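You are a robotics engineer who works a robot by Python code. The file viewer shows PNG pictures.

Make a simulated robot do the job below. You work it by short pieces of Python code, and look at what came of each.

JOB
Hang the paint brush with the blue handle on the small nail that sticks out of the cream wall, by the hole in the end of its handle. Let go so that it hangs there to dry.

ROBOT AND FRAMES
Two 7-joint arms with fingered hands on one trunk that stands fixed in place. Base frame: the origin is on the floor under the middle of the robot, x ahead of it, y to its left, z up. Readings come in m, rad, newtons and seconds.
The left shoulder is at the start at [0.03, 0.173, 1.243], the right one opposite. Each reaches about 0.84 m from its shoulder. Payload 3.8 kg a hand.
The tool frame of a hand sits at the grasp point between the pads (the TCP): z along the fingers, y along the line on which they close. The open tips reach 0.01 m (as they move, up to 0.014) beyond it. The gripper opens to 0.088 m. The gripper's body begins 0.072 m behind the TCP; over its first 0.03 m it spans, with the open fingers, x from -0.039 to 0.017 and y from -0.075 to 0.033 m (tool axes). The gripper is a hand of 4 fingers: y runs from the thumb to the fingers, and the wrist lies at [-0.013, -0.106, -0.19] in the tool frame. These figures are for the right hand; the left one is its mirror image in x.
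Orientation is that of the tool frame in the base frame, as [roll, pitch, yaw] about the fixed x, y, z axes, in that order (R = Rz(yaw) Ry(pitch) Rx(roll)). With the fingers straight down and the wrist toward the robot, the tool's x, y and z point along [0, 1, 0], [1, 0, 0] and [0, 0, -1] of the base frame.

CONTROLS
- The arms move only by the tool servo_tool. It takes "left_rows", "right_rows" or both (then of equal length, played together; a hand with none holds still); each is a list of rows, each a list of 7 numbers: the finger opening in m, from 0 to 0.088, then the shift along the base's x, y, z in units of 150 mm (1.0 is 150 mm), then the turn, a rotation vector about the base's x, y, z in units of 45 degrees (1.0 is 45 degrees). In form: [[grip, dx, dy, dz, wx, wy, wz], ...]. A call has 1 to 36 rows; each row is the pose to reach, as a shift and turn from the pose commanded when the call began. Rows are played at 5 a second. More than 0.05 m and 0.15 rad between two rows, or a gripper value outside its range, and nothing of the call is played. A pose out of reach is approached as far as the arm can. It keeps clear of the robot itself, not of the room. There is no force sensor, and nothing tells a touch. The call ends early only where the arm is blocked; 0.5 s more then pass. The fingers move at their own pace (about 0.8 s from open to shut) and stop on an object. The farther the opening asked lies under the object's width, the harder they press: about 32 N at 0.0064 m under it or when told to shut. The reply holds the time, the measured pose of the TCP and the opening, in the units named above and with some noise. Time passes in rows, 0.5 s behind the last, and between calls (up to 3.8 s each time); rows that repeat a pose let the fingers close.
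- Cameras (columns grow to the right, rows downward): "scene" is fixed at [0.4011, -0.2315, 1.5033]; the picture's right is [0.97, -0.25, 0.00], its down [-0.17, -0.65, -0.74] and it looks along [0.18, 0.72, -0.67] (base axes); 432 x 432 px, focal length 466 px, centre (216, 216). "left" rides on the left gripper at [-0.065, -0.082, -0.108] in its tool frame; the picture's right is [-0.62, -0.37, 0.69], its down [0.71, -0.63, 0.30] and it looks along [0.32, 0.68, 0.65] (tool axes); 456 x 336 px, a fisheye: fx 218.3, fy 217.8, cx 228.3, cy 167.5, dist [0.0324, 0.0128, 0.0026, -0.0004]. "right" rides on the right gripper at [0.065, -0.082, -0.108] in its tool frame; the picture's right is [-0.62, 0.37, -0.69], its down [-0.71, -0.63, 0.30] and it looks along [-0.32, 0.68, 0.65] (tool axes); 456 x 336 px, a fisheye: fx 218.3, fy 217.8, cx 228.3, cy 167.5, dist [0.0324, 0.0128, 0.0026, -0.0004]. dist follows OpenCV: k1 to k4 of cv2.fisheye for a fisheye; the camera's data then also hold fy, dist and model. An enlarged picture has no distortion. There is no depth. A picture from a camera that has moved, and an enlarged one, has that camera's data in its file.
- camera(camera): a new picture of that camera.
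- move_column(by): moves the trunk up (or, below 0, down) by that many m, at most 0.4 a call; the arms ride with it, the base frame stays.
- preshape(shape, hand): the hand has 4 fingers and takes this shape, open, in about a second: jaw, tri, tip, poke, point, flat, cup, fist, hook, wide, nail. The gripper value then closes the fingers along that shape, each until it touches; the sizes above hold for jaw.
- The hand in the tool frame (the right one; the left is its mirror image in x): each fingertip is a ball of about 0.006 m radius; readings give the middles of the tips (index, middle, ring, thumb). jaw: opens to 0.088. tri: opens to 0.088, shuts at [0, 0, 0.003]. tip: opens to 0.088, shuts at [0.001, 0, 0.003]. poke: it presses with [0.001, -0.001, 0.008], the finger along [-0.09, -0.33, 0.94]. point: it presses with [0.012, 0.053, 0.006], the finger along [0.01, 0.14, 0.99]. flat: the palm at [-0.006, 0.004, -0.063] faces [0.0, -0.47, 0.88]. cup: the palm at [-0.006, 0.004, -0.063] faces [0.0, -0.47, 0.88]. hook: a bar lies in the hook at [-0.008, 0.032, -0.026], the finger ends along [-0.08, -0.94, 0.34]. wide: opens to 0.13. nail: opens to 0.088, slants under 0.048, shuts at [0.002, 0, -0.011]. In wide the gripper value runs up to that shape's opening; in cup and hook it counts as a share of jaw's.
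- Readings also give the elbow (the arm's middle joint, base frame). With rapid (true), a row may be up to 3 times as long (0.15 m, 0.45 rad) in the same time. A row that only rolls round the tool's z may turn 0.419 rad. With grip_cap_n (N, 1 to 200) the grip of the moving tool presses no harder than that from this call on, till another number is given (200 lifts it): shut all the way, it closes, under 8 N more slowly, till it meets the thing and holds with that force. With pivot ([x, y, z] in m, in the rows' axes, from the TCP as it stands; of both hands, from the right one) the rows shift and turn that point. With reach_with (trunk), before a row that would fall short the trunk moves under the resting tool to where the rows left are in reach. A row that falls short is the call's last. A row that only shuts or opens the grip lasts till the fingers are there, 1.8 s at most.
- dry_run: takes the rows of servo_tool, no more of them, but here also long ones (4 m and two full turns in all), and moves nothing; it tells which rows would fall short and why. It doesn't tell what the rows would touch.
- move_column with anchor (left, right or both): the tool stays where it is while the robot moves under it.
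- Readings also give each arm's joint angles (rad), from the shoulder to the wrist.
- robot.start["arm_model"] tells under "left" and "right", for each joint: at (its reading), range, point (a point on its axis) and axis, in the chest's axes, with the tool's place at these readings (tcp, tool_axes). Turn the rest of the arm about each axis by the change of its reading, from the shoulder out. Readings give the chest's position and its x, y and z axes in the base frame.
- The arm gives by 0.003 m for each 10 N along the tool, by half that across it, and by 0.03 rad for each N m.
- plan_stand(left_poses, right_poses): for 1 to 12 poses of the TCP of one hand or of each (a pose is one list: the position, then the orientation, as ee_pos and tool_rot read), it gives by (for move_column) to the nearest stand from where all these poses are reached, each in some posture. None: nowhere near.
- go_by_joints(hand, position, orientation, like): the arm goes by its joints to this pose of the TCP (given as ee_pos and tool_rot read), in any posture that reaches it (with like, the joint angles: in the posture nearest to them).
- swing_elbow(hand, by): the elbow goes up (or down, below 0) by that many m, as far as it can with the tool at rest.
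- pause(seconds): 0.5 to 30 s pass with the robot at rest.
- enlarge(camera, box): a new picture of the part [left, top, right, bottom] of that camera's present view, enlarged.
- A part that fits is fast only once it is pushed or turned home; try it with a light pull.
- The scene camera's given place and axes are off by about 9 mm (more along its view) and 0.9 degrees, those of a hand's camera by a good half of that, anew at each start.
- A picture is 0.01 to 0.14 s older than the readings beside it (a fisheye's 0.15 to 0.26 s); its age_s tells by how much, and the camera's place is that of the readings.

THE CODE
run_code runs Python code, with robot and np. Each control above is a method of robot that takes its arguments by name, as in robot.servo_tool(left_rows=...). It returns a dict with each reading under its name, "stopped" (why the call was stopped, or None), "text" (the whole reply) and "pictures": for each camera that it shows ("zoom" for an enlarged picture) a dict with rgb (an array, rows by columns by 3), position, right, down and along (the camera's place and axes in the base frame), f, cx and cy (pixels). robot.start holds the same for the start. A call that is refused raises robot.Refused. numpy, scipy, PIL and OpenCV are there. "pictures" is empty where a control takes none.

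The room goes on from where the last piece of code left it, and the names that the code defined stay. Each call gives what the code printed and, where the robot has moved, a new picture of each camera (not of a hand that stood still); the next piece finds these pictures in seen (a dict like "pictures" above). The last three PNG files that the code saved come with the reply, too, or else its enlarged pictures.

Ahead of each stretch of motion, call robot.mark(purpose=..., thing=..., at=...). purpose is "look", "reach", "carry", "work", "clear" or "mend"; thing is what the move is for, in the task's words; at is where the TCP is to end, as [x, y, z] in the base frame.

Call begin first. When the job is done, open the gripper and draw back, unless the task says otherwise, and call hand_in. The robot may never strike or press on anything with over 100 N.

Request:
begin()

```text
The code runs in /workdir/runs/start0.
time_s: 0.0
left_ee_pos: [0.4096, 0.4323, 1.1416]
left_tool_rot: [3.141, 0.002, 1.571]
left_grip_width: 0.0875
left_shape: jaw
left_fingertips: [[-0.0048, 0.0488, 0.0022], [0.0094, 0.0498, 0.0029], [0.0228, 0.0506, -0.0003], [0.0007, -0.0498, 0.0009]]
left_joint angles: [0.651, 0.159, -0.038, 2.005, 0.588, 0.323, -1.304]
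left_elbow: [0.0977, 0.3317, 1.5195]
right_ee_pos: [0.4718, 0.047, 1.1129]
right_tool_rot: [3.141, 0.001, 1.572]
right_grip_width: 0.0878
right_shape: jaw
right_fingertips: [[0.0043, 0.0487, 0.0026], [-0.0089, 0.0499, 0.0025], [-0.0229, 0.0496, 0.0], [0.0, -0.0503, 0.001]]
right_joint angles: [-1.073, 0.778, -0.641, 1.983, -1.012, 0.23, 1.511]
right_elbow: [0.1663, -0.0513, 1.5127]
trunk travel left (down, up): [-0.25, 0.34]
chest position: [0.0001, 0.0006, 1.2431]
chest axes: [[1.0, 0.0004, -0.0002], [-0.0004, 1.0, -0.0002], [0.0002, 0.0002, 1.0]]
at 0 s; pictures: scene, right, left
```

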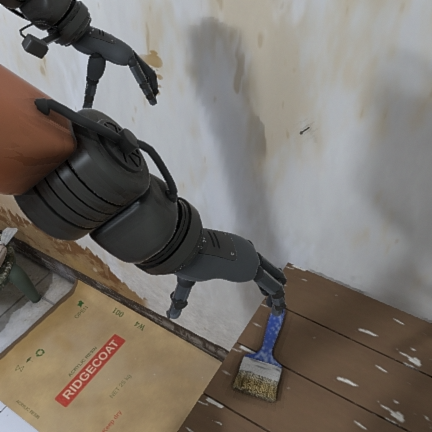

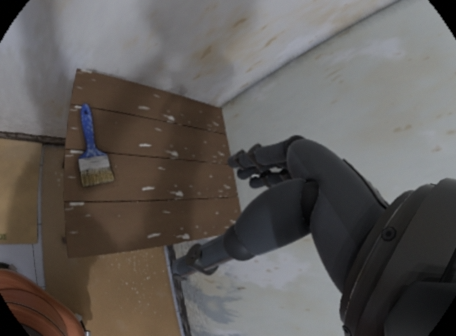

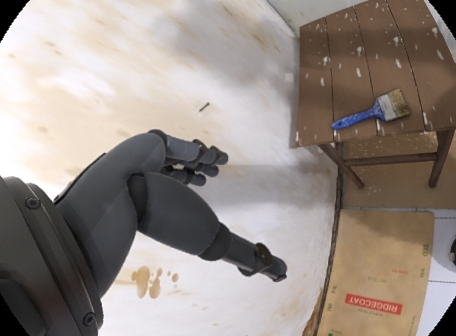

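```python
import numpy as np, cv2
from PIL import Image
S=robot.start
print(S.keys())
for k,p in S['pictures'].items():
    print(k,{a:b for a,b in p.items() if a!='rgb'})
print(S['arm_model'])
def save(p,n,s=1):
    im=Image.fromarray(np.asarray(p['rgb']).astype(np.uint8))
    if s!=1: im=im.resize((int(im.width*s),int(im.height*s)),Image.LANCZOS)
    im.save(n)
Z={}
Z['sn']=robot.enlarge(camera='scene',box=[270,95,342,167])['pictures']['zoom']
Z['sb']=robot.enlarge(camera='scene',box=[205,290,325,410])['pictures']['zoom']
Z['ln']=robot.enlarge(camera='left',box=[175,77,235,137])['pictures']['zoom']
for k in Z: print(k,Z[k]['rgb'].shape,{a:b for a,b in Z[k].items() if a!='rgb'})
```

```text
dict_keys(['stopped', 'text', 'time_s', 'left_ee_pos', 'left_tool_rot', 'left_grip_width', 'left_shape', 'left_fingertips', 'left_joint angles', 'left_elbow', 'right_ee_pos', 'right_tool_rot', 'right_grip_width', 'right_shape', 'right_fingertips', 'right_joint angles', 'right_elbow', 'trunk travel left (down, up)', 'chest position', 'chest axes', 'pictures', 'arm_model'])
scene {'position': array([ 0.4011, -0.2315,  1.5033]), 'right': array([ 0.9694, -0.2453,  0.    ]), 'down': array([-0.1652, -0.6528, -0.7393]), 'along': array([ 0.1814,  0.7167, -0.6734]), 'f': 466.5, 'cx': 216.0, 'cy': 216.0, 'age_s': 0.046}
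right {'position': array([0.3899, 0.1095, 1.2231]), 'right': array([ 0.369 , -0.6194,  0.6928]), 'down': array([-0.6297, -0.7151, -0.3039]), 'along': array([ 0.6836, -0.3241, -0.6539]), 'f': 218.3, 'cx': 228.3, 'cy': 167.5, 'fy': 217.8, 'dist': array([ 0.0324,  0.0128,  0.0026, -0.0004]), 'model': 'fisheye', 'age_s': 0.162}
left {'position': array([0.3254, 0.3657, 1.2497]), 'right': array([-0.3698, -0.6194, -0.6925]), 'down': array([-0.6308,  0.7147, -0.3022]), 'along': array([ 0.6822,  0.3251, -0.655 ]), 'f': 218.3, 'cx': 228.3, 'cy': 167.5, 'fy': 217.8, 'dist': array([ 0.0324,  0.0128,  0.0026, -0.0004]), 'model': 'fisheye', 'age_s': 0.164}
{'left': {'at': [0.65118, 0.15865, -0.03892, 2.00521, 0.58748, 0.32323, -1.30289], 'range': [[-2.25147, 2.25147], [-1.46608, 2.05949], [-2.56563, 2.56563], [0.03491, 2.56563], [-2.86234, 2.86234], [-2.00713, 2.00713], [-3.00197, 3.00197]], 'point': [[0.0298, 0.119, -0.1483], [0.0297, 0.1732, 0.0003], [0.0419, 0.2146, 0.0868], [0.0972, 0.3304, 0.2759], [0.1734, 0.3814, 0.232], [0.3024, 0.4434, 0.089], [0.3446, 0.4435, 0.0331]], 'axis': [[-0.0002, 0.3427, 0.9394], [-0.6061, 0.7472, -0.2727], [-0.1254, -0.4284, -0.8949], [-0.6361, 0.7269, -0.2588], [-0.6378, -0.3067, 0.7065], [-0.7701, 0.2644, -0.5805], [-0.602, -0.0003, 0.7985]], 'slides': [False, False, False, False, False, False, False], 'tcp': [0.4084, 0.4309, -0.1008], 'tool_axes': [[-0.0004, 1.0, 0.0001], [1.0, 0.0004, 0.0002], [0.0002, 0.0001, -1.0]]}, 'right': {'at': [-1.07285, 0.77772, -0.64001, 1.98339, -1.01177, 0.23108, 1.51198], 'range': [[-2.25147, 2.25147], [-1.46608, 2.05949], [-2.56563, 2.56563], [0.03491, 2.56563], [-2.86234, 2.86234], [-2.00713, 2.00713], [-3.00197, 3.00197]], 'point': [[0.0298, -0.1194, -0.1483], [0.0297, -0.1737, 0.0002], [0.0621, -0.1413, 0.0854],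 [0.166, -0.0517, 0.2681], [0.2451, -0.0133, 0.217], [0.3658, 0.0331, 0.0614], [0.4079, 0.0331, 0.0055]], 'axis': [[0.0002, 0.3431, -0.9393], [-0.8786, 0.4486, 0.1637], [0.3349, 0.3346, 0.8808], [-0.5015, 0.8547, -0.134], [0.5965, 0.2293, -0.7692], [-0.7973, 0.0585, -0.6008], [0.6019, 0.0006, -0.7986]], 'slides': [False, False, False, False, False, False, False], 'tcp': [0.4717, 0.0458, -0.1284], 'tool_axes': [[-0.0006, 1.0, 0.0004], [1.0, 0.0006, 0.0], [0.0, 0.0004, -1.0]]}}
sn (432, 432, 3) {'position': array([ 0.4011, -0.2315,  1.5033]), 'right': array([ 0.9694, -0.2453,  0.    ]), 'down': array([-0.1652, -0.6528, -0.7393]), 'along': array([ 0.1814,  0.7167, -0.6734]), 'f': 2799.0, 'cx': -324.0, 'cy': 726.0, 'age_s': 0.046}
sb (432, 432, 3) {'position': array([ 0.4011, -0.2315,  1.5033]), 'right': array([ 0.9694, -0.2453,  0.    ]), 'down': array([-0.1652, -0.6528, -0.7393]), 'along': array([ 0.1814,  0.7167, -0.6734]), 'f': 1679.4, 'cx': 39.6, 'cy': -266.4, 'age_s': 0.046}
ln (456, 456, 3) {'position': array([0.3254, 0.3657, 1.2497]), 'right': array([-0.3698, -0.6194, -0.6925]), 'down': array([-0.6308,  0.7147, -0.3022]), 'along': array([ 0.6822,  0.3251, -0.655 ]), 'f': 1491.6, 'cx': 399.2, 'cy': 665.9, 'age_s': 0.164}
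at 0 s; pictures: 002_zoom.png, 003_zoom.png, 004_zoom.png
```

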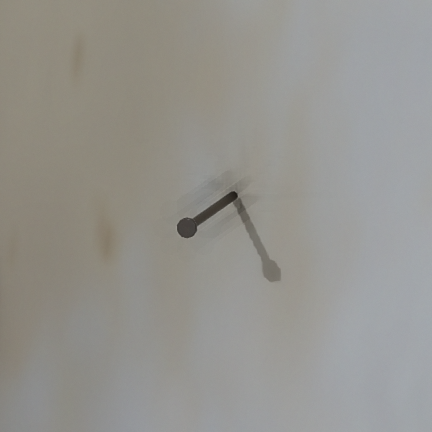

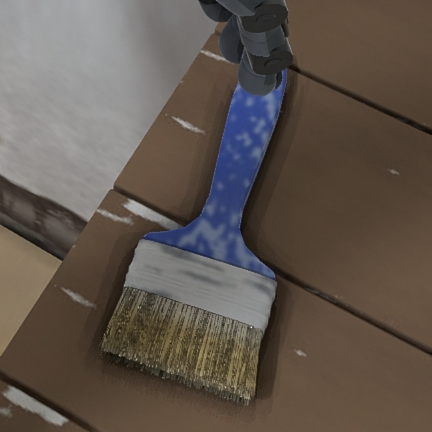

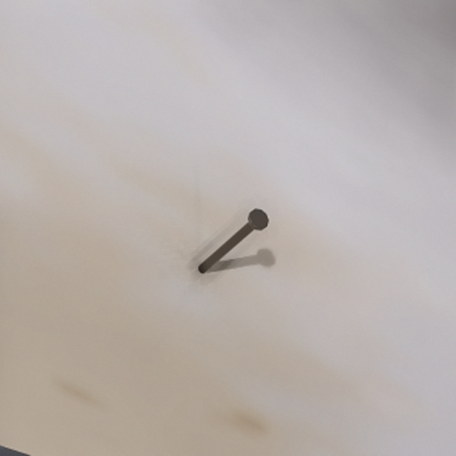

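```python
Z['rb']=robot.enlarge(camera='right',box=[48,95,148,195])['pictures']['zoom']
Z['lb']=robot.enlarge(camera='left',box=[322,60,422,160])['pictures']['zoom']
Z['rt']=robot.enlarge(camera='right',box=[40,50,260,270])['pictures']['zoom']
for k in ['rb','lb','rt']: print(k,Z[k]['rgb'].shape,{a:b for a,b in Z[k].items() if a!='rgb'})
```

```text
rb (456, 456, 3) {'position': array([0.3899, 0.1095, 1.2231]), 'right': array([ 0.369 , -0.6194,  0.6928]), 'down': array([-0.6297, -0.7151, -0.3039]), 'along': array([ 0.6836, -0.3241, -0.6539]), 'f': 652.6, 'cx': 706.7, 'cy': 318.1, 'age_s': 0.162}
lb (456, 456, 3) {'position': array([0.3254, 0.3657, 1.2497]), 'right': array([-0.3698, -0.6194, -0.6925]), 'down': array([-0.6308,  0.7147, -0.3022]), 'along': array([ 0.6822,  0.3251, -0.655 ]), 'f': 551.0, 'cx': -250.7, 'cy': 434.3, 'age_s': 0.164}
rt (456, 456, 3) {'position': array([0.3899, 0.1095, 1.2231]), 'right': array([ 0.369 , -0.6194,  0.6928]), 'down': array([-0.6297, -0.7151, -0.3039]), 'along': array([ 0.6836, -0.3241, -0.6539]), 'f': 316.2, 'cx': 399.8, 'cy': 246.7, 'age_s': 0.162}
at 0 s; pictures: 005_zoom.png, 006_zoom.png, 007_zoom.png
```

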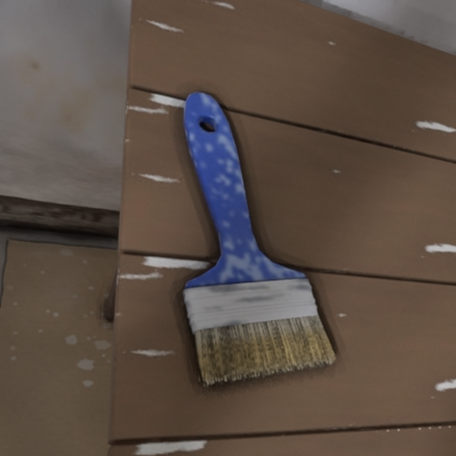

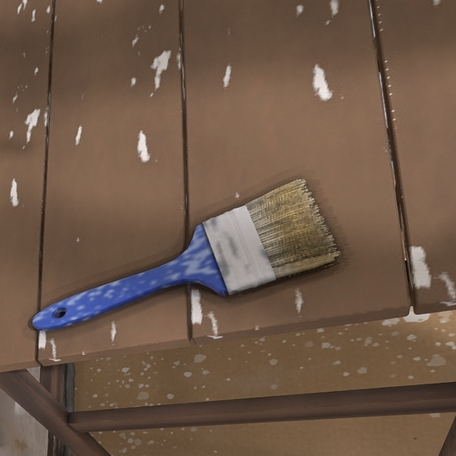

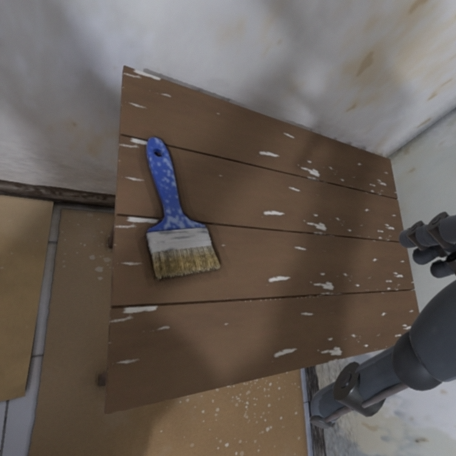

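```python
def ray(p,u,v):
    x=(u-p['cx'])/p['f']; y=(v-p['cy'])/p.get('fy',p['f'])
    if p.get('model')=='fisheye':
        td=np.hypot(x,y); k=p['dist']; t=td
        for _ in range(20):
            t=td/(1+k[0]*t**2+k[1]*t**4+k[2]*t**6+k[3]*t**8)
        s=np.sin(t)/max(td,1e-9); c=np.array([x*s,y*s,np.cos(t)])
    else: c=np.array([x,y,1.])
    d=c[0]*np.array(p['right'])+c[1]*np.array(p['down'])+c[2]*np.array(p['along'])
    return np.array(p['position'],float),d/np.linalg.norm(d)
def proj(p,P):
    d=np.array(P,float)-p['position']; c=np.array([d@p['right'],d@p['down'],d@p['along']])
    if p.get('model')=='fisheye':
        r=np.hypot(c[0],c[1]); t=np.arctan2(r,c[2]); k=p['dist']
        td=t*(1+k[0]*t**2+k[1]*t**4+k[2]*t**6+k[3]*t**8)
        return np.array([p['cx']+p['f']*td*c[0]/r,p['cy']+p['fy']*td*c[1]/r])
    return np.array([p['cx']+p['f']*c[0]/c[2],p['cy']+p['f']*c[1]/c[2]])
def tri(*rs):
    A=np.zeros((3,3));b=np.zeros(3)
    for o,d in rs:
        M=np.eye(3)-np.outer(d,d);A+=M;b+=M@o
    P=np.linalg.solve(A,b)
    return P,[round(float(np.linalg.norm(np.cross(P-o,d))),4) for o,d in rs]
def onz(r,z):
    o,d=r; return o+d*(z-o[2])/d[2]
np.set_printoptions(precision=4,suppress=True,linewidth=150)
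print('head',tri(ray(Z['sn'],186.5,227.5),ray(Z['ln'],258,219)))
print('base',tri(ray(Z['sn'],234,195),ray(Z['ln'],201.5,269.5)))
print('hole',tri(ray(Z['rb'],207.5,124),ray(Z['lb'],60,313)))
print('tip',tri(ray(Z['rb'],199,92),ray(Z['lb'],32,322)))
print('ferrule TL',tri(ray(Z['rb'],184,288),ray(Z['lb'],227,292),ray(Z['sb'],141,239)))
print('ferrule TR',tri(ray(Z['rb'],307,278),ray(Z['lb'],202,223),ray(Z['sb'],276,281)))
print('ferrule BL',tri(ray(Z['rb'],193,330),ray(Z['lb'],275,277),ray(Z['sb'],125,286)))
print('ferrule BR',tri(ray(Z['rb'],318,315),ray(Z['lb'],246,205),ray(Z['sb'],265,331)))
print('bristle L',tri(ray(Z['rb'],204,385),ray(Z['lb'],338,255),ray(Z['sb'],103,350)))
print('bristle R',tri(ray(Z['rb'],335,361),ray(Z['lb'],303,179),ray(Z['sb'],253,398)))
P=S['pictures']
print('table corner',tri(ray(Z['rt'],124,66),ray(P['left'],289,148),ray(P['scene'],288,263)))
print('gap1 edge',tri(ray(Z['rb'],129,87),ray(Z['lb'],38,365)))
print('gap2 edge',tri(ray(Z['rb'],120,252),ray(Z['lb'],190,342),ray(Z['sb'],112,189)))
print('gap3 edge',tri(ray(Z['rb'],110,442),ray(Z['lb'],412,312)))
print('spot',tri(ray(Z['rb'],342,315),ray(Z['lb'],237,195),ray(Z['sb'],300,353)))
print('spot2',tri(ray(Z['rb'],158,178),ray(Z['lb'],113,331),ray(Z['sb'],186,124)))
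print('spot3',tri(ray(Z['rb'],152,352),ray(Z['lb'],298,299),ray(Z['sb'],78,297)))
```

```text
head (array([0.7319, 0.4437, 1.0324]), [0.0062, 0.0062])
base (array([0.7613, 0.4729, 1.022 ]), [0.0062, 0.0062])
hole (array([0.6499, 0.2704, 0.7353]), [0.0023, 0.0023])
tip (array([0.6638, 0.2908, 0.7355]), [0.0015, 0.0015])
ferrule TL (array([0.5576, 0.1943, 0.7419]), [0.0022, 0.0055, 0.0058])
ferrule TR (array([0.6154, 0.1558, 0.7422]), [0.0013, 0.0052, 0.0058])
ferrule BL (array([0.542 , 0.1714, 0.7423]), [0.0019, 0.0058, 0.0061])
ferrule BR (array([0.6006, 0.1323, 0.7425]), [0.001, 0.0057, 0.0061])
bristle L (array([0.5227, 0.1426, 0.7423]), [0.0018, 0.0044, 0.0055])
bristle R (array([0.584 , 0.1023, 0.7426]), [0.001, 0.0056, 0.0057])
table corner (array([0.7372, 0.4162, 0.7074]), [0.0084, 0.0056, 0.0044])
gap1 edge (array([0.6396, 0.3173, 0.7152]), [0.0039, 0.0039])
gap2 edge (array([0.5545, 0.2342, 0.7265]), [0.0032, 0.0063, 0.0062])
gap3 edge (array([0.4713, 0.1488, 0.7158]), [0.0041, 0.0041])
spot (array([0.6169, 0.1226, 0.7323]), [0.0011, 0.0046, 0.0051])
spot2 (array([0.6032, 0.2589, 0.7331]), [0.0028, 0.0048, 0.0061])
spot3 (array([0.5204, 0.1758, 0.7349]), [0.0022, 0.0047, 0.0049])
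at 0 s; pictures: none, as the robot has not moved
```

```python
def zoom(cam,box): return robot.enlarge(camera=cam,box=[int(round(b)) for b in box])['pictures']['zoom']
Z['lh']=zoom('left',[328,95,384,151])
Z['rh']=zoom('right',[62,100,118,156])
Z['sf']=zoom('scene',[222,338,294,410])
```

```text
at 0 s; pictures: 008_zoom.png, 009_zoom.png, 010_zoom.png
```

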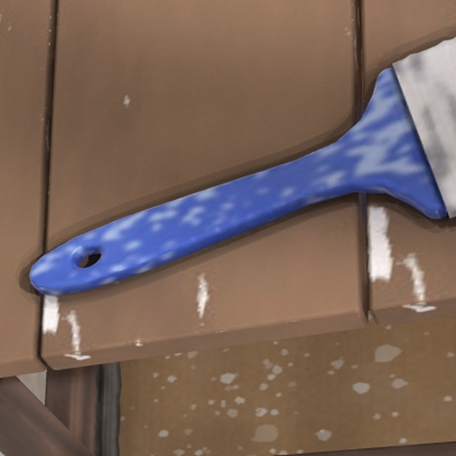

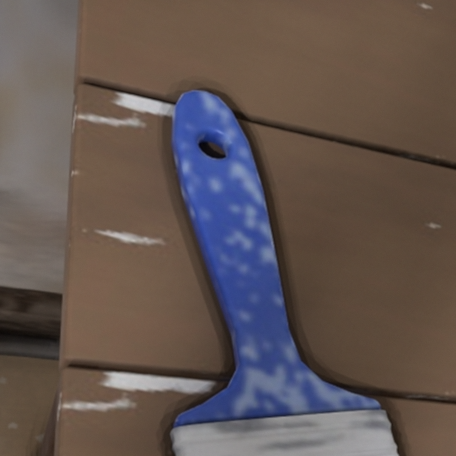

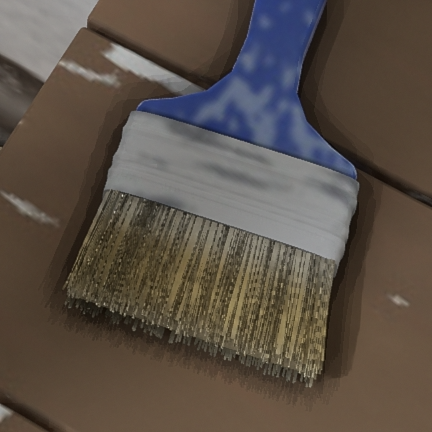

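```python
Z['sLt']=zoom('scene',[70,45,170,145])
Z['sRt']=zoom('scene',[160,235,300,375])
Z['lt']=zoom('left',[160,130,310,290])
from scipy.spatial.transform import Rotation as Rot
def pose(r,h): return np.array(r[h+'_ee_pos']),Rot.from_euler('xyz',r[h+'_tool_rot']).as_matrix()
for h,ks in (('left',['sLt','lt']),('right',['sRt'])):
    p,R=pose(S,h)
    for k in ks:
        print(k,[proj(Z[k],p+R@np.array(t)).round(1) for t in S[h+'_fingertips']])
```

```text
sLt [array([336.9, 266.1]), array([334.3, 248.8]), array([330.5, 223.4]), array([ 56.8, 289.6])]
lt [array([173.7,  80. ]), array([149.6, 108.8]), array([119.6, 131.8]), array([305.8, 377.3])]
sRt [array([309.3, 195. ]), array([325.2, 224.9]), array([338.7, 254.6]), array([ 23.2, 262.8])]
at 0 s; pictures: 011_zoom.png, 012_zoom.png, 013_zoom.png
```

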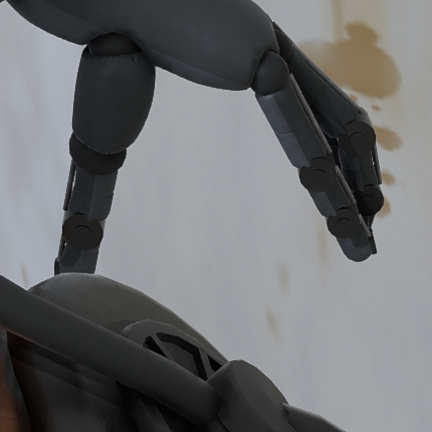

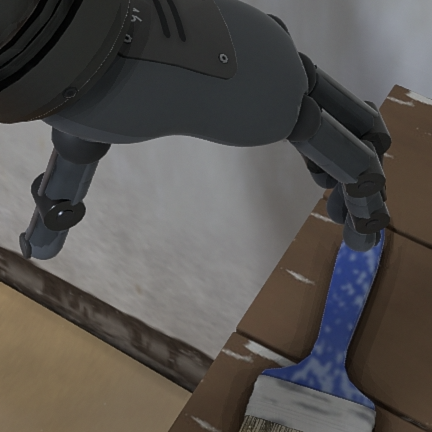

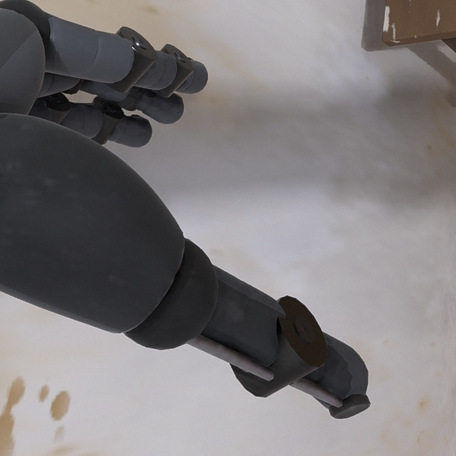

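```python
Z['rtip']=zoom('right',[150,130,310,290])
p,R=pose(S,'right')
print([proj(Z['rtip'],p+R@np.array(t)).round(1) for t in S['right_fingertips']])
Z['stab']=zoom('scene',[252,252,432,432])
Z['ltab']=zoom('left',[280,0,440,160])
```

```text
[array([240.6,  82.4]), array([265.1, 107.8]), array([293.8, 134.4]), array([ 97.5, 376.6])]
at 0 s; pictures: 014_zoom.png, 015_zoom.png, 016_zoom.png
```

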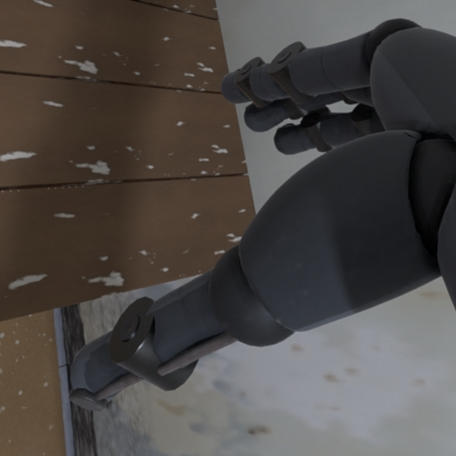

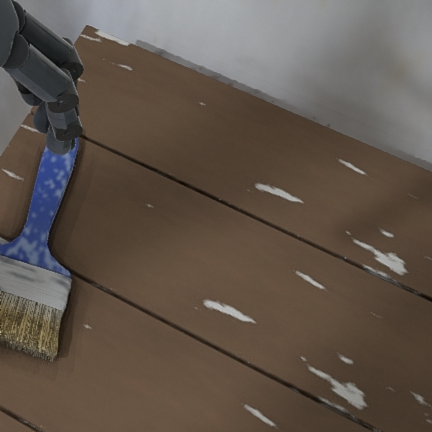

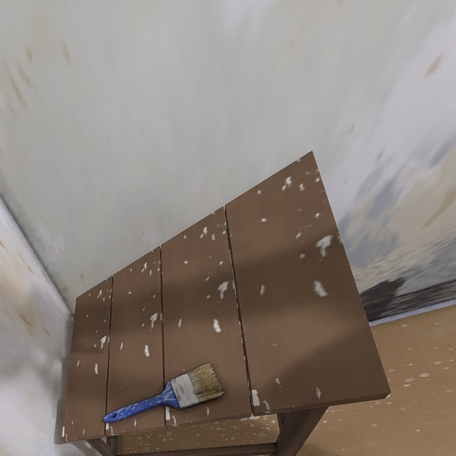

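```python
from scipy.optimize import least_squares
from scipy import ndimage as ndi
def blob(p,u,v,r=28):
    im=np.asarray(p['rgb']).astype(float)[...,2]
    u0,v0=max(0,int(u)-r),max(0,int(v)-r)
    w=cv2.GaussianBlur(im[v0:int(v)+r+1,u0:int(u)+r+1],(0,0),0.7)
    bg=np.median(w); yy,xx=np.mgrid[:w.shape[0],:w.shape[1]]
    near=(xx+u0-u)**2+(yy+v0-v)**2<25
    pk=w[near].max(); lab,n=ndi.label(w>bg+0.45*(pk-bg))
    l=lab[near][w[near].argmax()]
    m=lab==l
    return xx[m].mean()+u0+0.5,yy[m].mean()+v0+0.5
CAM={}
for k in Z: CAM[k]={'s':'scene','l':'left','r':'right'}[k[0]]
spots={'A':dict(stab=(278,193),rt=(269,154),lb=(14,192)),
'B':dict(stab=(228,311),rt=(274,213),lb=(143,146)),
'C':dict(stab=(352,166),rt=(289,135)),
'D':dict(stab=(310,280),rt=(294,189),lb=(79,134)),
'E':dict(stab=(259,415),rt=(300,248),lb=(227,75)),
'F':dict(rh=(433,225),lh=(126,101),sb=(393,172)),
'G':dict(rb=(342,315),lb=(237,195),sf=(398,300)),
'H':dict(sb=(186,124),rh=(128,238),lh=(202,296)),
'I':dict(sb=(78,297),rb=(152,352),lb=(298,299)),
'J':dict(rt=(280,279),lb=(321,82)),
'K':dict(stab=(202,103),rb=(331,43))}
OBS=[] # name, pic, uv, sigma px
for n,d in spots.items():
    for k,uv in d.items():
        c=blob(Z[k],*uv); 
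        if np.hypot(c[0]-uv[0],c[1]-uv[1])>4: print('moved',n,k,uv,c)
        OBS.append(('T'+n,k,c,1.5))
OBS+=[('head','sn',(187,228),1),('head','ln',(258.5,219.5),1),('base','sn',(234,195.5),1.5),('base','ln',(202,269.5),1.5),
('hole','rh',(211,144),2),('hole','lh',(86,257),2),
('fTL','rh',(173,429),2.5),('fTL','lh',(449,217),2.5),('fTL','sf',(131,111),2.5),
('fTR','rh',(385,409),2.5),('fTR','lh',(392,64),2.5),('fTR','sf',(358,182),2.5),
('fBL','rb',(193,330),2),('fBL','lb',(275,277),2),('fBL','sf',(105,189),2.5),
('fBR','rb',(318,315),2),('fBR','lb',(246,205),2),('fBR','sf',(337,261),2.5)]
FIX=[] # world point, pic, uv, sigma
pl,Rl=pose(S,'left'); pr,Rr=pose(S,'right')
tl=[pl+Rl@np.array(t) for t in S['left_fingertips']]; tr=[pr+Rr@np.array(t) for t in S['right_fingertips']]
FIX+=[(tl[0],'lt',(191,77),3),(tl[1],'lt',(167,107),3),(tl[2],'lt',(135,130),3),(tl[3],'lt',(340,373),5),
(tr[0],'rtip',(238,87),3),(tr[1],'rtip',(261,116),3),(tr[2],'rtip',(291,139),3),(tr[3],'rtip',(97,372),5),
(tl[0],'sLt',(355,245),4),(tr[3],'sRt',(45,240),4),(tr[2],'sRt',(362,234),4)]
def corr(p,off):
    B=np.array([p['right'],p['down'],p['along']],float).T
    U,_,Vt=np.linalg.svd(B);B=U@Vt
    q=dict(p); q['position']=np.array(p['position'])+B@off[:3]
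    B2=B@Rot.from_rotvec(off[3:6]).as_matrix()
    q['right'],q['down'],q['along']=B2.T
    return q
OFF={c:np.zeros(6) for c in ('scene','left','right')}
def BA(verbose=True,picsig=(0.0004,0.002)):
    global OFF,PTS,ZT
    names=sorted({o[0] for o in OBS})
    names=[n for n in names if n[0]=='T' or sum(o[0]==n for o in OBS)>1]
    obs=[o for o in OBS if o[0] in names]
    init=[]
    for n in names:
        rs=[ray(corr(Z[o[1]],OFF[CAM[o[1]]]),*o[2]) for o in obs if o[0]==n]
        init.append(onz(rs[0],0.725) if n[0]=='T' else tri(*rs)[0])
    cams=['scene','left','right']
    x0=np.r_[np.concatenate([OFF[c] for c in cams]),0.725,np.ravel(init)]
    def res(x,det=False):
        off={c:x[6*i:6*i+6] for i,c in enumerate(cams)}
        pts=dict(zip(names,x[19:].reshape(-1,3)))
        C={k:corr(Z[k],off[CAM[k]]) for k in {o[1] for o in obs}|{o[1] for o in FIX}}
        r=[]
        for n,k,uv,s in obs:
            e=proj(C[k],pts[n])-uv; r+=list(e/s)
            if det and np.hypot(*e)>1.5*s: print(n,k,e)
        for P_,k,uv,s in FIX:
            e=proj(C[k],P_)-uv; r+=list(e/s)
            if det and np.hypot(*e)>1.5*s: print('fix',k,uv,e)
        for n in names:
            if n[0]=='T': r.append((pts[n][2]-x[18])/0.0003)
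        r+=list(off['scene']/np.array([.005,.005,.009,.01,.01,.01]))
        for c in cams[1:]: r+=list(off[c]/np.array([.003,.003,.005,.006,.006,.006]))
        return np.array(r)
    s=least_squares(res,x0,loss='soft_l1',f_scale=2,x_scale=0.01)
    cov=np.linalg.inv(s.jac.T@s.jac); sd=np.sqrt(np.diag(cov))
    OFF={c:s.x[6*i:6*i+6] for i,c in enumerate(cams)}; ZT=s.x[18]
    PTS=dict(zip(names,s.x[19:].reshape(-1,3)))
    if verbose:
        res(s.x,True); print('cost',s.cost,len(s.fun),'ZT',ZT,sd[18])
        for i,c in enumerate(cams): print(c,OFF[c],sd[6*i:6*i+6])
        for i,n in enumerate(names):
            if n[0]!='T': print(n,PTS[n],sd[19+3*i:22+3*i])
BA()
```

```text
cost 10.969422440912119 147 ZT 0.7220442738898383 0.004299710176429293
scene [-0.0091  0.0063  0.0003 -0.001   0.0041 -0.0076] [0.0027 0.0028 0.0031 0.0042 0.0045 0.0036]
left [-0.0056  0.0007  0.0017 -0.0018 -0.0018  0.0032] [0.0009 0.0009 0.0015 0.0037 0.0039 0.0034]
right [ 0.0013 -0.0025 -0.0057 -0.0033 -0.0028  0.0004] [0.0009 0.001  0.0016 0.0042 0.004  0.0033]
base [0.7569 0.4746 1.0218] [0.0027 0.0017 0.0019]
fBL [0.5432 0.174  0.7323] [0.0023 0.0016 0.0043]
fBR [0.6022 0.1345 0.7346] [0.0026 0.0016 0.0043]
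fTL [0.5584 0.1973 0.7309] [0.0023 0.0015 0.0043]
fTR [0.6178 0.1579 0.733 ] [0.0027 0.0015 0.0042]
head [0.728  0.4459 1.0317] [0.0024 0.0015 0.0017]
hole [0.6526 0.2768 0.7332] [0.0031 0.0016 0.0045]
at 0 s; pictures: none, as the robot has not moved
```

```python
def projN(p,P):
    d=P-p['position']; c=np.stack([d@p['right'],d@p['down'],d@p['along']],-1)
    if p.get('model')=='fisheye':
        r=np.hypot(c[...,0],c[...,1]); t=np.arctan2(r,c[...,2]); k=p['dist']
        td=t*(1+k[0]*t**2+k[1]*t**4+k[2]*t**6+k[3]*t**8)
        return np.stack([p['cx']+p['f']*td*c[...,0]/r,p['cy']+p['fy']*td*c[...,1]/r],-1)
    return np.stack([p['cx']+p['f']*c[...,0]/c[...,2],p['cy']+p['f']*c[...,1]/c[...,2]],-1)
def C(k): return corr(Z[k],OFF[CAM[k]])
def ortho(p,o,ex,ey,xr,yr,res=0.00025,grid=0.01):
    xs=np.arange(xr[0],xr[1],res); ys=np.arange(yr[1],yr[0],-res)
    X,Y=np.meshgrid(xs,ys); Pw=o+X[...,None]*ex+Y[...,None]*ey
    uv=(projN(p,Pw)-0.5).astype(np.float32)
    im=cv2.remap(np.asarray(p['rgb']).astype(np.uint8),uv[...,0],uv[...,1],cv2.INTER_CUBIC)
    if grid:
        for gx in np.arange(np.ceil(xr[0]/grid),xr[1]/grid):
            for gy in np.arange(np.ceil(yr[0]/grid),yr[1]/grid):
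                cv2.circle(im,(int(round((gx*grid-xr[0])/res)),int(round((yr[1]-gy*grid)/res))),1 if (gx or gy) else 3,(255,0,0) if gx%5==0 or gy==0 else (255,255,0),-1)
    return im
fc=(PTS['fTL']+PTS['fTR']+PTS['fBL']+PTS['fBR'])/4
ax=PTS['hole']-fc; ax[2]=0; print(np.linalg.norm(ax)); ax/=np.linalg.norm(ax); print(ax,np.degrees(np.arctan2(ax[1],ax[0])))
up=np.array([0,0,1.]); ay=np.cross(up,ax)
ims=[ortho(C(k),PTS['hole'],ax,ay,(-0.19,0.04),(-0.045,0.045)) for k in ('rb','lb','sb')]
Image.fromarray(np.vstack(ims)).save('o.png')
nd=PTS['head']-PTS['base']; print(np.linalg.norm(nd),nd/np.linalg.norm(nd))
```

```text
0.13226146015045362
[0.5455 0.8381 0.    ] 56.938237126081916
0.04194524703295529 [-0.6888 -0.6853  0.2363]
at 0 s; pictures: o.png
```

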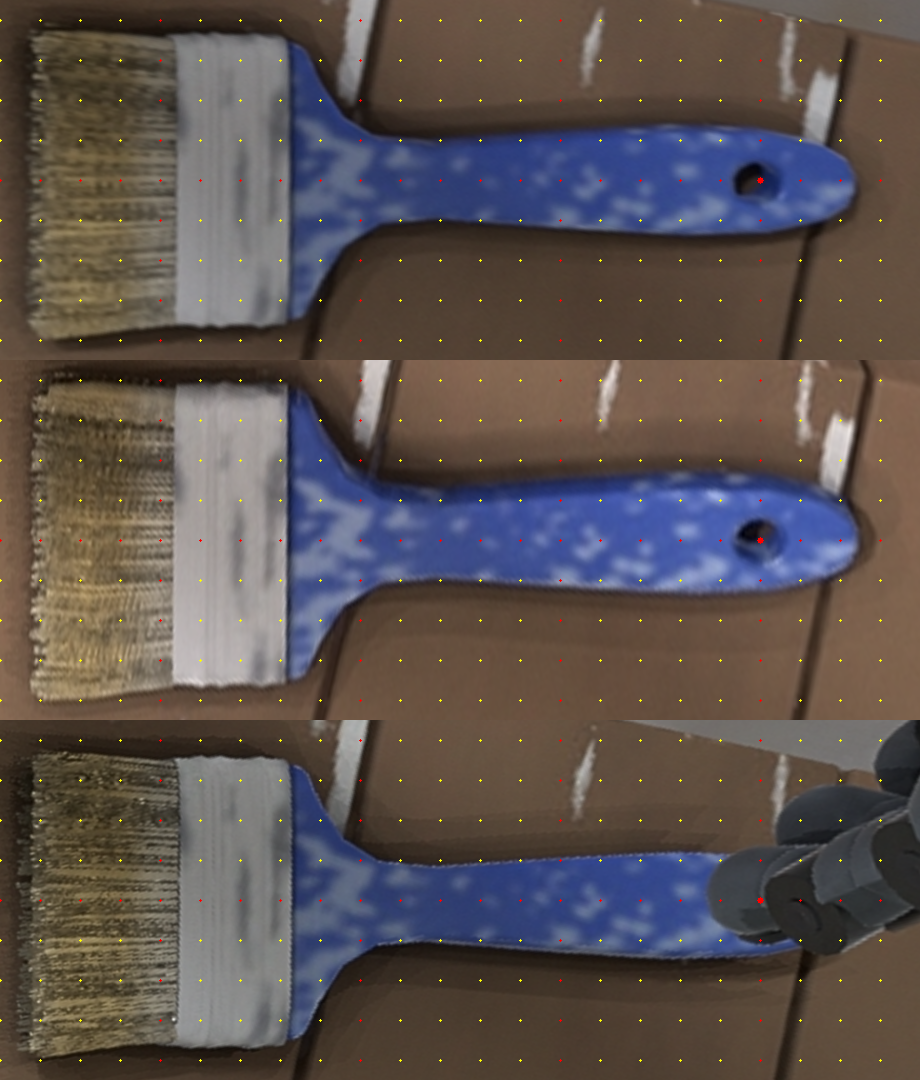

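```python
def frame(x,z):
    z=np.array(z,float);z/=np.linalg.norm(z);x=np.array(x,float);x-=z*(x@z);x/=np.linalg.norm(x)
    return np.array([x,np.cross(z,x),z]).T
def P6(p,R): return list(map(float,p))+list(map(float,Rot.from_matrix(R).as_euler('xyz')))
Rg=frame(ax,[0,0,-1]); pg=PTS['hole']-0.08*ax; pg[2]=ZT+0.013
nw=np.array([0.709,0.705,0]); Rh=frame(up,nw); ph=PTS['base']-0.02*nw-0.08*up
print(pg,ph)
print(robot.plan_stand(left_poses=[P6(pg,Rg),P6(pg+0.08*up,Rg),P6(ph,Rh),P6(ph-0.1*nw,Rh)]))
# arm model
AM=S['arm_model']['left']
def fk(q,chest=np.array([0,0,1.2431]),M=AM):
    T=np.eye(4);pts=[]
    for i in range(7):
        a=np.array(M['axis'][i]);a/=np.linalg.norm(a);p=np.array(M['point'][i]);R=Rot.from_rotvec(a*(q[i]-M['at'][i])).as_matrix()
        A=np.eye(4);A[:3,:3]=R;A[:3,3]=p-R@p
        pts.append(T[:3,:3]@p+T[:3,3]+chest); T=T@A
    return T[:3,:3]@np.array(M['tcp'])+T[:3,3]+chest,T[:3,:3]@np.array(M['tool_axes']).T,pts
lo,hi=np.array(AM['range']).T
def ik(p,R,q0,chest):
    def r(q):
        a,b,_=fk(q,chest); return np.r_[(a-p)*100,Rot.from_matrix(b@R.T).as_rotvec()*30,(q-q0)*0.05]
    s=least_squares(r,np.clip(q0,lo+1e-3,hi-1e-3),bounds=(lo,hi)); return s.x,np.linalg.norm(s.fun[:6])
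for dz in (0,-0.08,-0.12,-0.16,-0.2):
    ch=np.array([0,0,1.2431+dz]); q=np.array(AM['at'])
    for n,p_,R_ in (('grasp',pg,Rg),('pre',ph-0.1*nw,Rh),('hang',ph,Rh)):
        q,e=ik(p_,R_,q,ch); print(dz,n,q.round(2),round(e,3),fk(q,ch)[2][3].round(2))
```

```text
[0.6089 0.2097 0.735 ] [0.7427 0.4605 0.9418]
solution.py:74: UserWarning: Gimbal lock detected. Setting third angle to zero since it is not possible to uniquely determine all angles.
{'stopped': None, 'text': 'by: -0.2', 'by': -0.2, 'pictures': {}}
0 grasp [ 0.46  1.65  0.15  0.79  0.49  0.28 -1.62] 0.001 [0.32 0.28 1.14]
0 pre [ 0.48  1.38 -0.07  1.25 -0.39 -1.17 -1.67] 0.0 [0.32 0.32 1.22]
0 hang [ 0.53  1.76 -0.19  0.26 -0.59 -0.66 -1.21] 0.009 [0.29 0.29 1.1 ]
-0.08 grasp [ 0.44  1.38  0.17  1.13  0.46  0.19 -1.56] 0.0 [0.32 0.31 1.14]
-0.08 pre [ 0.48  1.15  0.02  1.48 -0.39 -1.13 -1.75] 0.0 [0.3  0.34 1.21]
-0.08 hang [ 0.51  1.35 -0.01  0.88 -0.55 -0.8  -1.48] 0.0 [0.31 0.33 1.14]
-0.12 grasp [ 0.42  1.26  0.16  1.24  0.47  0.18 -1.52] 0.0 [0.32 0.31 1.14]
-0.12 pre [ 0.46  1.04  0.02  1.56 -0.36 -1.1  -1.75] 0.0 [0.3  0.34 1.2 ]
-0.12 hang [ 0.49  1.23 -0.    1.   -0.53 -0.79 -1.5 ] 0.0 [0.31 0.34 1.14]
-0.16 grasp [ 0.38  1.15  0.13  1.33  0.48  0.2  -1.48] 0.0 [0.32 0.31 1.14]
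-0.16 pre [ 0.42  0.94  0.    1.62 -0.33 -1.06 -1.74] 0.0 [0.29 0.34 1.2 ]
-0.16 hang [ 0.47  1.13 -0.01  1.08 -0.51 -0.76 -1.51] 0.0 [0.3  0.34 1.14]
-0.2 grasp [ 0.33  1.05  0.09  1.39  0.49  0.23 -1.43] 0.0 [0.31 0.3  1.13]
-0.2 pre [ 0.37  0.84 -0.02  1.67 -0.31 -1.01 -1.72] 0.0 [0.27 0.33 1.19]
-0.2 hang [ 0.44  1.03 -0.02  1.14 -0.5  -0.72 -1.49] 0.0 [0.3  0.34 1.13]
at 0 s; pictures: scene
```

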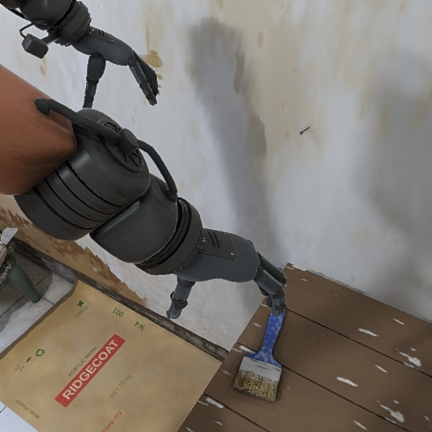

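```python
robot.mark(purpose='reach',thing='paint brush with the blue handle',at=[float(v) for v in pg])
r=robot.move_column(by=-0.2); print(r['text'])
LAST=r
```

```text
time_s: 3.0
left_ee_pos: [0.4081, 0.4319, 0.9418]
left_tool_rot: [3.141, 0.002, 1.573]
left_grip_width: 0.0875
left_shape: jaw
left_fingertips: [[-0.0048, 0.0488, 0.0022], [0.0094, 0.0498, 0.0029], [0.0228, 0.0506, -0.0003], [0.0007, -0.0498, 0.0009]]
left_joint angles: [0.661, 0.162, -0.03, 2.005, 0.592, 0.319, -1.307]
left_elbow: [0.0954, 0.3313, 1.32]
right_ee_pos: [0.4714, 0.0458, 0.9128]
right_tool_rot: [3.141, 0.001, 1.572]
right_grip_width: 0.0878
right_shape: jaw
right_fingertips: [[0.0043, 0.0487, 0.0026], [-0.0089, 0.0499, 0.0025], [-0.0229, 0.0496, 0.0], [0.0, -0.0503, 0.001]]
right_joint angles: [-1.079, 0.784, -0.649, 1.984, -1.004, 0.223, 1.508]
right_elbow: [0.1638, -0.0505, 1.3102]
trunk travel left (down, up): [-0.05, 0.54]
chest position: [0.0001, 0.0002, 1.0452]
chest axes: [[1.0, 0.0, -0.0003], [0.0, 1.0, -0.0004], [0.0003, 0.0004, 1.0]]
at 3 s; pictures: scene, right, left
```

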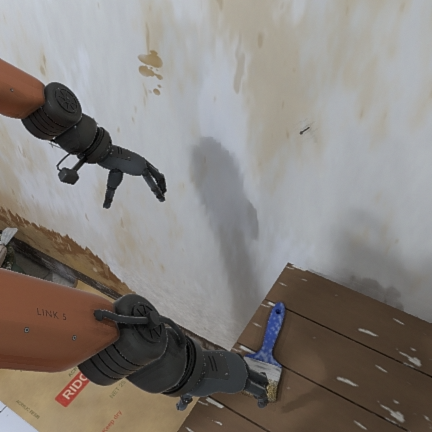

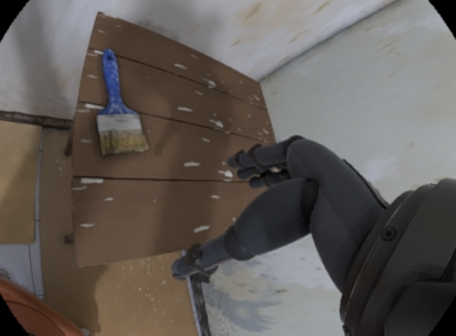

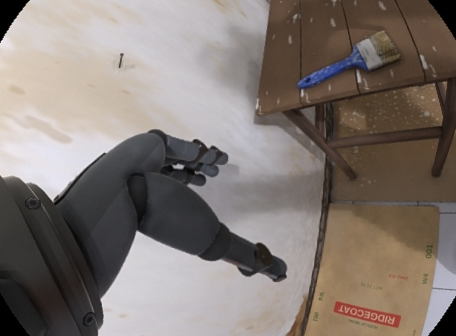

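```python
def snap(k,cam,box):
    Z[k]=zoom(cam,box); CAM[k]=cam; return Z[k]
snap('ln2','left',[92,32,150,90])
snap('lb2','left',[290,5,410,125])
snap('rb2','right',[70,40,200,170])
for k in ('ln2','lb2','rb2'):
    print(k,{n:proj(C(k),PTS[n]).round(1) for n in PTS if (0<proj(C(k),PTS[n])).all() and (proj(C(k),PTS[n])<456).all()})
```

```text
ln2 {'base': array([253.5, 294.4]), 'head': array([256.9, 210.3])}
lb2 {'TA': array([ 15.8, 237.6]), 'TB': array([138.4, 167.2]), 'TD': array([ 77.5, 169.9]), 'TE': array([225.5,  77.5]), 'TF': array([ 71.7, 269.8]), 'TG': array([233.7, 192.6]), 'TH': array([101.7, 354.6]), 'TI': array([300.7, 290. ]), 'TJ': array([327.3,  58.7]), 'fBL': array([272. , 264.3]), 'fBR': array([240.8, 194.5]), 'fTL': array([220.6, 291.3]), 'fTR': array([194.6, 223.5]), 'hole': array([ 48.3, 342. ])}
rb2 {'TA': array([402.3, 166.5]), 'TB': array([419.2, 289. ]), 'TC': array([436.7, 137.4]), 'TD': array([454.6, 246.2]), 'TF': array([311.5, 192.8]), 'TG': array([325.1, 344.3]), 'TH': array([126. , 166.1]), 'TI': array([122.2, 361.7]), 'TJ': array([438.6, 430.3]), 'TK': array([299.5,  63.3]), 'fBL': array([172.2, 338.4]), 'fBR': array([304.6, 337.7]), 'fTL': array([158.4, 291. ]), 'fTR': array([291.6, 297.4]), 'hole': array([179. , 112.2])}
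at 3 s; pictures: 021_zoom.png, 022_zoom.png, 023_zoom.png
```

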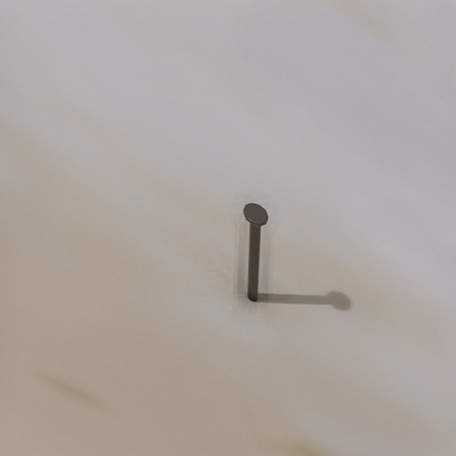

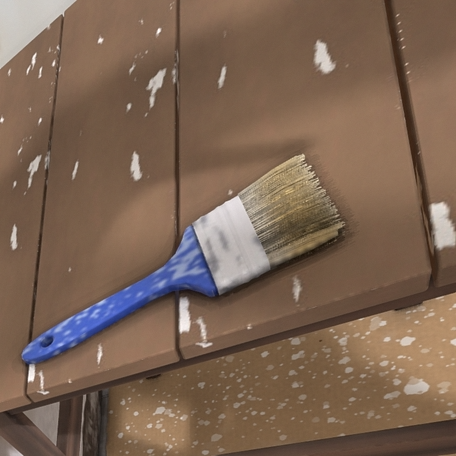

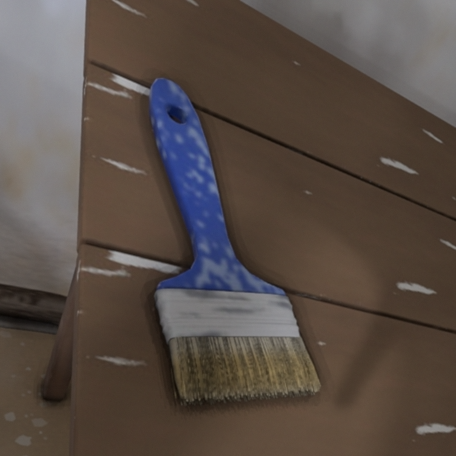

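```python
STOP={k:0 for k in Z}
for k in ('ln2','lb2','rb2'): STOP[k]=1
def addspots(k,d):
    for n,uv in d.items():
        c=blob(Z[k],*uv)
        if np.hypot(c[0]-uv[0],c[1]-uv[1])>4: print('moved',n,k,uv,c)
        OBS.append(('T'+n,k,c,1.5))
addspots('lb2',dict(A=(14,237),B=(136,166),D=(75,170),E=(223,76),F=(70,269),G=(231,192),H=(100,354),I=(296,289),J=(323,56)))
addspots('rb2',dict(A=(399,165),B=(415,288),C=(432,136),F=(308,192),G=(322,343),H=(123,165),I=(120,361),J=(435,429),K=(297,63)))
OBS+=[('head','ln2',(255.5,214),1),('base','ln2',(253,298.5),1.5),('hole','lb2',(46,340),2),('hole','rb2',(176,113),2),
('fTL','lb2',(217,293),2),('fTR','lb2',(192,224),2),('fBL','lb2',(270,266),2.5),('fBR','lb2',(238,195),2),
('fTL','rb2',(156,289),2),('fTR','rb2',(287,294),2),('fBL','rb2',(168,337),2),('fBR','rb2',(300,337),2)]
SOFF={}
def C(k):
    o=OFF[CAM[k]]+SOFF.get((CAM[k],STOP.get(k)),0)
    return corr(Z[k],o)
def BA(verbose=True):
    global OFF,PTS,ZT,SOFF
    names=sorted({o[0] for o in OBS})
    names=[n for n in names if n[0]=='T' or sum(o[0]==n for o in OBS)>1]
    obs=[o for o in OBS if o[0] in names]
    init=[]
    for n in names:
        rs=[ray(C(o[1]),*o[2]) for o in obs if o[0]==n]
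        init.append(onz(rs[0],0.722) if n[0]=='T' else tri(*rs)[0])
    cams=['scene','left','right']
    stops=sorted({(CAM[o[1]],STOP[o[1]]) for o in obs if CAM[o[1]]!='scene'})
    n0=19+6*len(stops)
    x0=np.r_[np.concatenate([OFF[c] for c in cams]),0.722,np.zeros(6*len(stops)),np.ravel(init)]
    keys={o[1] for o in obs}|{o[1] for o in FIX}
    def res(x,det=False):
        off={c:x[6*i:6*i+6] for i,c in enumerate(cams)}
        so={c:x[19+6*i:25+6*i] for i,c in enumerate(stops)}
        pts=dict(zip(names,x[n0:].reshape(-1,3)))
        Cc={k:corr(Z[k],off[CAM[k]]+so.get((CAM[k],STOP[k]),0)) for k in keys}
        r=[]
        for n,k,uv,s in obs:
            e=proj(Cc[k],pts[n])-uv; r+=list(e/s)
            if det and np.hypot(*e)>1.5*s: print(n,k,e)
        for P_,k,uv,s in FIX:
            e=proj(Cc[k],P_)-uv; r+=list(e/s)
            if det and np.hypot(*e)>1.5*s: print('fix',k,uv,e)
        for n in names:
            if n[0]=='T': r.append((pts[n][2]-x[18])/0.0003)
        r+=list(off['scene']/np.array([.005,.005,.009,.01,.01,.01]))
        for c in cams[1:]: r+=list(off[c]/np.array([.003,.003,.005,.006,.006,.006]))
        for c in stops: r+=list(so[c]/np.array([.0005]*3+[.001]*3))
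        return np.array(r)
    s=least_squares(res,x0,loss='soft_l1',f_scale=2,x_scale=0.01)
    cov=np.linalg.inv(s.jac.T@s.jac); sd=np.sqrt(np.diag(cov))
    OFF={c:s.x[6*i:6*i+6] for i,c in enumerate(cams)}; ZT=s.x[18]
    SOFF={c:s.x[19+6*i:25+6*i] for i,c in enumerate(stops)}
    PTS=dict(zip(names,s.x[n0:].reshape(-1,3)))
    if verbose:
        res(s.x,True); print('cost',s.cost,len(s.fun),'ZT',ZT,sd[18])
        for i,c in enumerate(cams): print(c,OFF[c],sd[6*i:6*i+6])
        for c in stops: print(c,SOFF[c])
        for i,n in enumerate(names):
            if n[0]!='T': print(n,PTS[n],sd[n0+3*i:n0+3+3*i])
BA()
```

```text
fTL lh [-2.5628 -2.8773]
cost 18.004495787481503 231 ZT 0.7201278774649632 0.0023052585252867556
scene [-0.0102  0.0074  0.0009  0.001   0.0064 -0.0079] [0.0024 0.0022 0.0022 0.0031 0.0036 0.003 ]
left [-0.0044  0.0009  0.0017 -0.0026 -0.0065  0.0061] [0.0008 0.0008 0.0013 0.0031 0.0029 0.0027]
right [ 0.002  -0.0023 -0.0058 -0.0023 -0.0034  0.0041] [0.0008 0.0009 0.0015 0.0034 0.0031 0.0027]
('left', 0) [-0.0002 -0.0002  0.0001  0.0002 -0.0002 -0.0006]
('left', 1) [ 0.0001  0.0002 -0.0001 -0.0003  0.      0.0008]
('right', 0) [-0.0003 -0.0001 -0.0001  0.     -0.0007 -0.0001]
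('right', 1) [ 0.0004  0.      0.     -0.0001  0.0006  0.0002]
base [0.7585 0.4759 1.0217] [0.0017 0.0013 0.0013]
fBL [0.5446 0.1759 0.7301] [0.0016 0.0011 0.0025]
fBR [0.6037 0.1362 0.7324] [0.0018 0.0012 0.0024]
fTL [0.5601 0.1992 0.7288] [0.0017 0.0011 0.0025]
fTR [0.6194 0.1597 0.7312] [0.0019 0.0011 0.0024]
head [0.7293 0.4469 1.0316] [0.0015 0.0011 0.0012]
hole [0.6544 0.2785 0.7319] [0.0022 0.0012 0.0027]
at 3 s; pictures: none, as the robot has not moved
```

```python
CMD=[np.array(LAST['left_ee_pos']),frame([0,1,0],[0,0,-1])]; GR=0.088
def rows_of(poses):
    out=[]
    for g,p,R in poses:
        out.append([float(g)]+list(map(float,(p-CMD[0])/0.15))+list(map(float,Rot.from_matrix(R@CMD[1].T).as_rotvec()/(np.pi/4))))
    return out
def steps(poses):
    ps=[CMD[0]]+[p for _,p,_ in poses]; Rs=[CMD[1]]+[R for _,_,R in poses]
    return max(np.linalg.norm(a-b) for a,b in zip(ps,ps[1:])),max(Rot.from_matrix(a@b.T).magnitude() for a,b in zip(Rs,Rs[1:]))
def play(poses,**kw):
    global CMD,LAST,GR
    print('steps',steps(poses))
    r=robot.servo_tool(left_rows=rows_of(poses),**kw)
    CMD=[poses[-1][1].copy(),poses[-1][2].copy()]; GR=poses[-1][0]; LAST=r
    p,R=pose(r,'left')
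    print('stopped',r['stopped'],'t',r['time_s'],'pos',p,'err',p-CMD[0],'roterr',Rot.from_matrix(R@CMD[1].T).as_rotvec(),'grip',r['left_grip_width'])
    print('tips',r['left_fingertips'],'q',r['left_joint angles'],'chest',r['chest position'])
    return r
def ease(n): 
    t=np.arange(1,n+1)/n; return (1-np.cos(np.pi*t))/2
def bez(ctrl,s):
    c=[np.array(x,float) for x in ctrl]
    while len(c)>1: c=[(1-s)*a+s*b for a,b in zip(c,c[1:])]
    return c[0]
def slerp(A,B,s): return Rot.from_rotvec(Rot.from_matrix(B@A.T).as_rotvec()*s).as_matrix()@A
fc=(PTS['fTL']+PTS['fTR']+PTS['fBL']+PTS['fBR'])/4
ax=PTS['hole']-fc; ax[2]=0; ax/=np.linalg.norm(ax); ay=np.cross(up,ax)
Rg=frame(ax,[0,0,-1]); pg=PTS['hole']-0.08*ax; pg[2]=ZT+0.013
pre=pg+0.035*up
poses=[(0.088+(0.048-0.088)*s,bez([CMD[0],pre+0.11*up,pre],s),slerp(CMD[1],Rg,min(1,s*1.1))) for s in ease(15)]
print(steps(poses),robot.dry_run(left_rows=rows_of(poses))['text'])
robot.mark(purpose='reach',thing='paint brush with the blue handle',at=[float(v) for v in pg])
r=play(poses)
```

```text
(np.float64(0.042776685115447105), 0.06657129033213476) every row is in reach
left fingertips at the last pose, as now bent (base frame): [[0.649, 0.18, 0.766], [0.658, 0.191, 0.765], [0.666, 0.203, 0.768], [0.569, 0.238, 0.767]]
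steps (np.float64(0.042776685115447105), 0.06657129033213476)
stopped None t 6.3 pos [0.6101 0.2115 0.7678] err [-0.0005 -0.     -0.0003] roterr [0.0006 0.0027 0.0062] grip 0.0487
tips [[-0.0046, 0.0307, 0.0035], [0.0084, 0.0304, 0.003], [0.0238, 0.0308, 0.0001], [-0.0008, -0.031, 0.0028]] q [0.325, 0.984, 0.113, 1.415, 0.316, 0.257, -1.239] chest [0.0001, -0.0001, 1.0451]
at 6 s; pictures: scene, left
```

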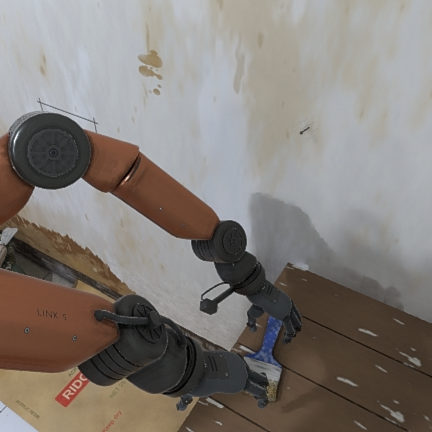

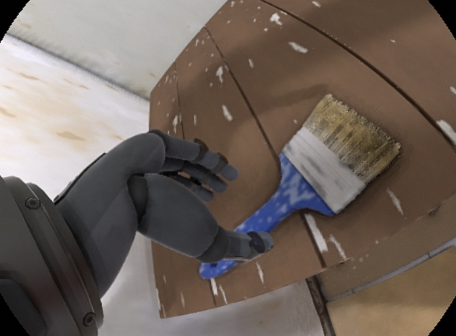

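```python
snap('lb3','left',[190,80,420,310]); snap('rb3','right',[60,20,200,160]); snap('sb3','scene',[235,275,315,355])
for k in ('lb3','rb3','sb3'):
    STOP[k]=2
    print(k,{n:proj(C(k),PTS[n]).round(1) for n in PTS if (0<proj(C(k),PTS[n])).all() and (proj(C(k),PTS[n])<456).all()})
    p,R=pose(LAST,'left'); print([proj(C(k),p+R@np.array(t)).round(1) for t in LAST['left_fingertips']])
```

```text
lb3 {'TB': array([58.9, 88.1]), 'TD': array([15.5, 97.2]), 'TE': array([93.7, 11.6]), 'TF': array([ 38.3, 191.7]), 'TG': array([155.2,  97.9]), 'TH': array([107.7, 317.9]), 'TI': array([341.8, 221.9]), 'fBL': array([270.7, 191.2]), 'fBR': array([166.5, 103.9]), 'fTL': array([218.8, 232.6]), 'fTR': array([133.7, 139.8]), 'hole': array([ 38.4, 300.3])}
[array([ 67. , 168.9]), array([ 52.9, 184.7]), array([ 33.6, 200.8]), array([115.6, 267.2])]
rb3 {'TA': array([407.6, 230.8]), 'TB': array([422.2, 335.2]), 'TC': array([437.3, 206.1]), 'TD': array([452.8, 298.9]), 'TF': array([330.4, 253.5]), 'TG': array([342. , 382.4]), 'TH': array([171.9, 230.8]), 'TI': array([168.6, 397. ]), 'TJ': array([438.8, 455.4]), 'TK': array([320.2, 143.2]), 'fBL': array([210.8, 377.3]), 'fBR': array([324. , 376.8]), 'fTL': array([199.5, 336.8]), 'fTR': array([313.1, 342.2]), 'hole': array([217.3, 184.7])}
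[array([311. , 273.7]), array([305.5, 256.3]), array([301.5, 233.8]), array([206.5, 250.1])]
sb3 {'TF': array([429.3, 338.7]), 'TH': array([119.1, 268.9]), 'fTL': array([ 47.7, 441.8]), 'hole': array([230.8, 195.8])}
[array([270. , 359.3]), array([277.6, 326.5]), array([289.4, 285.3]), array([ 95. , 297.2])]
at 6 s; pictures: 027_zoom.png, 028_zoom.png, 029_zoom.png
```

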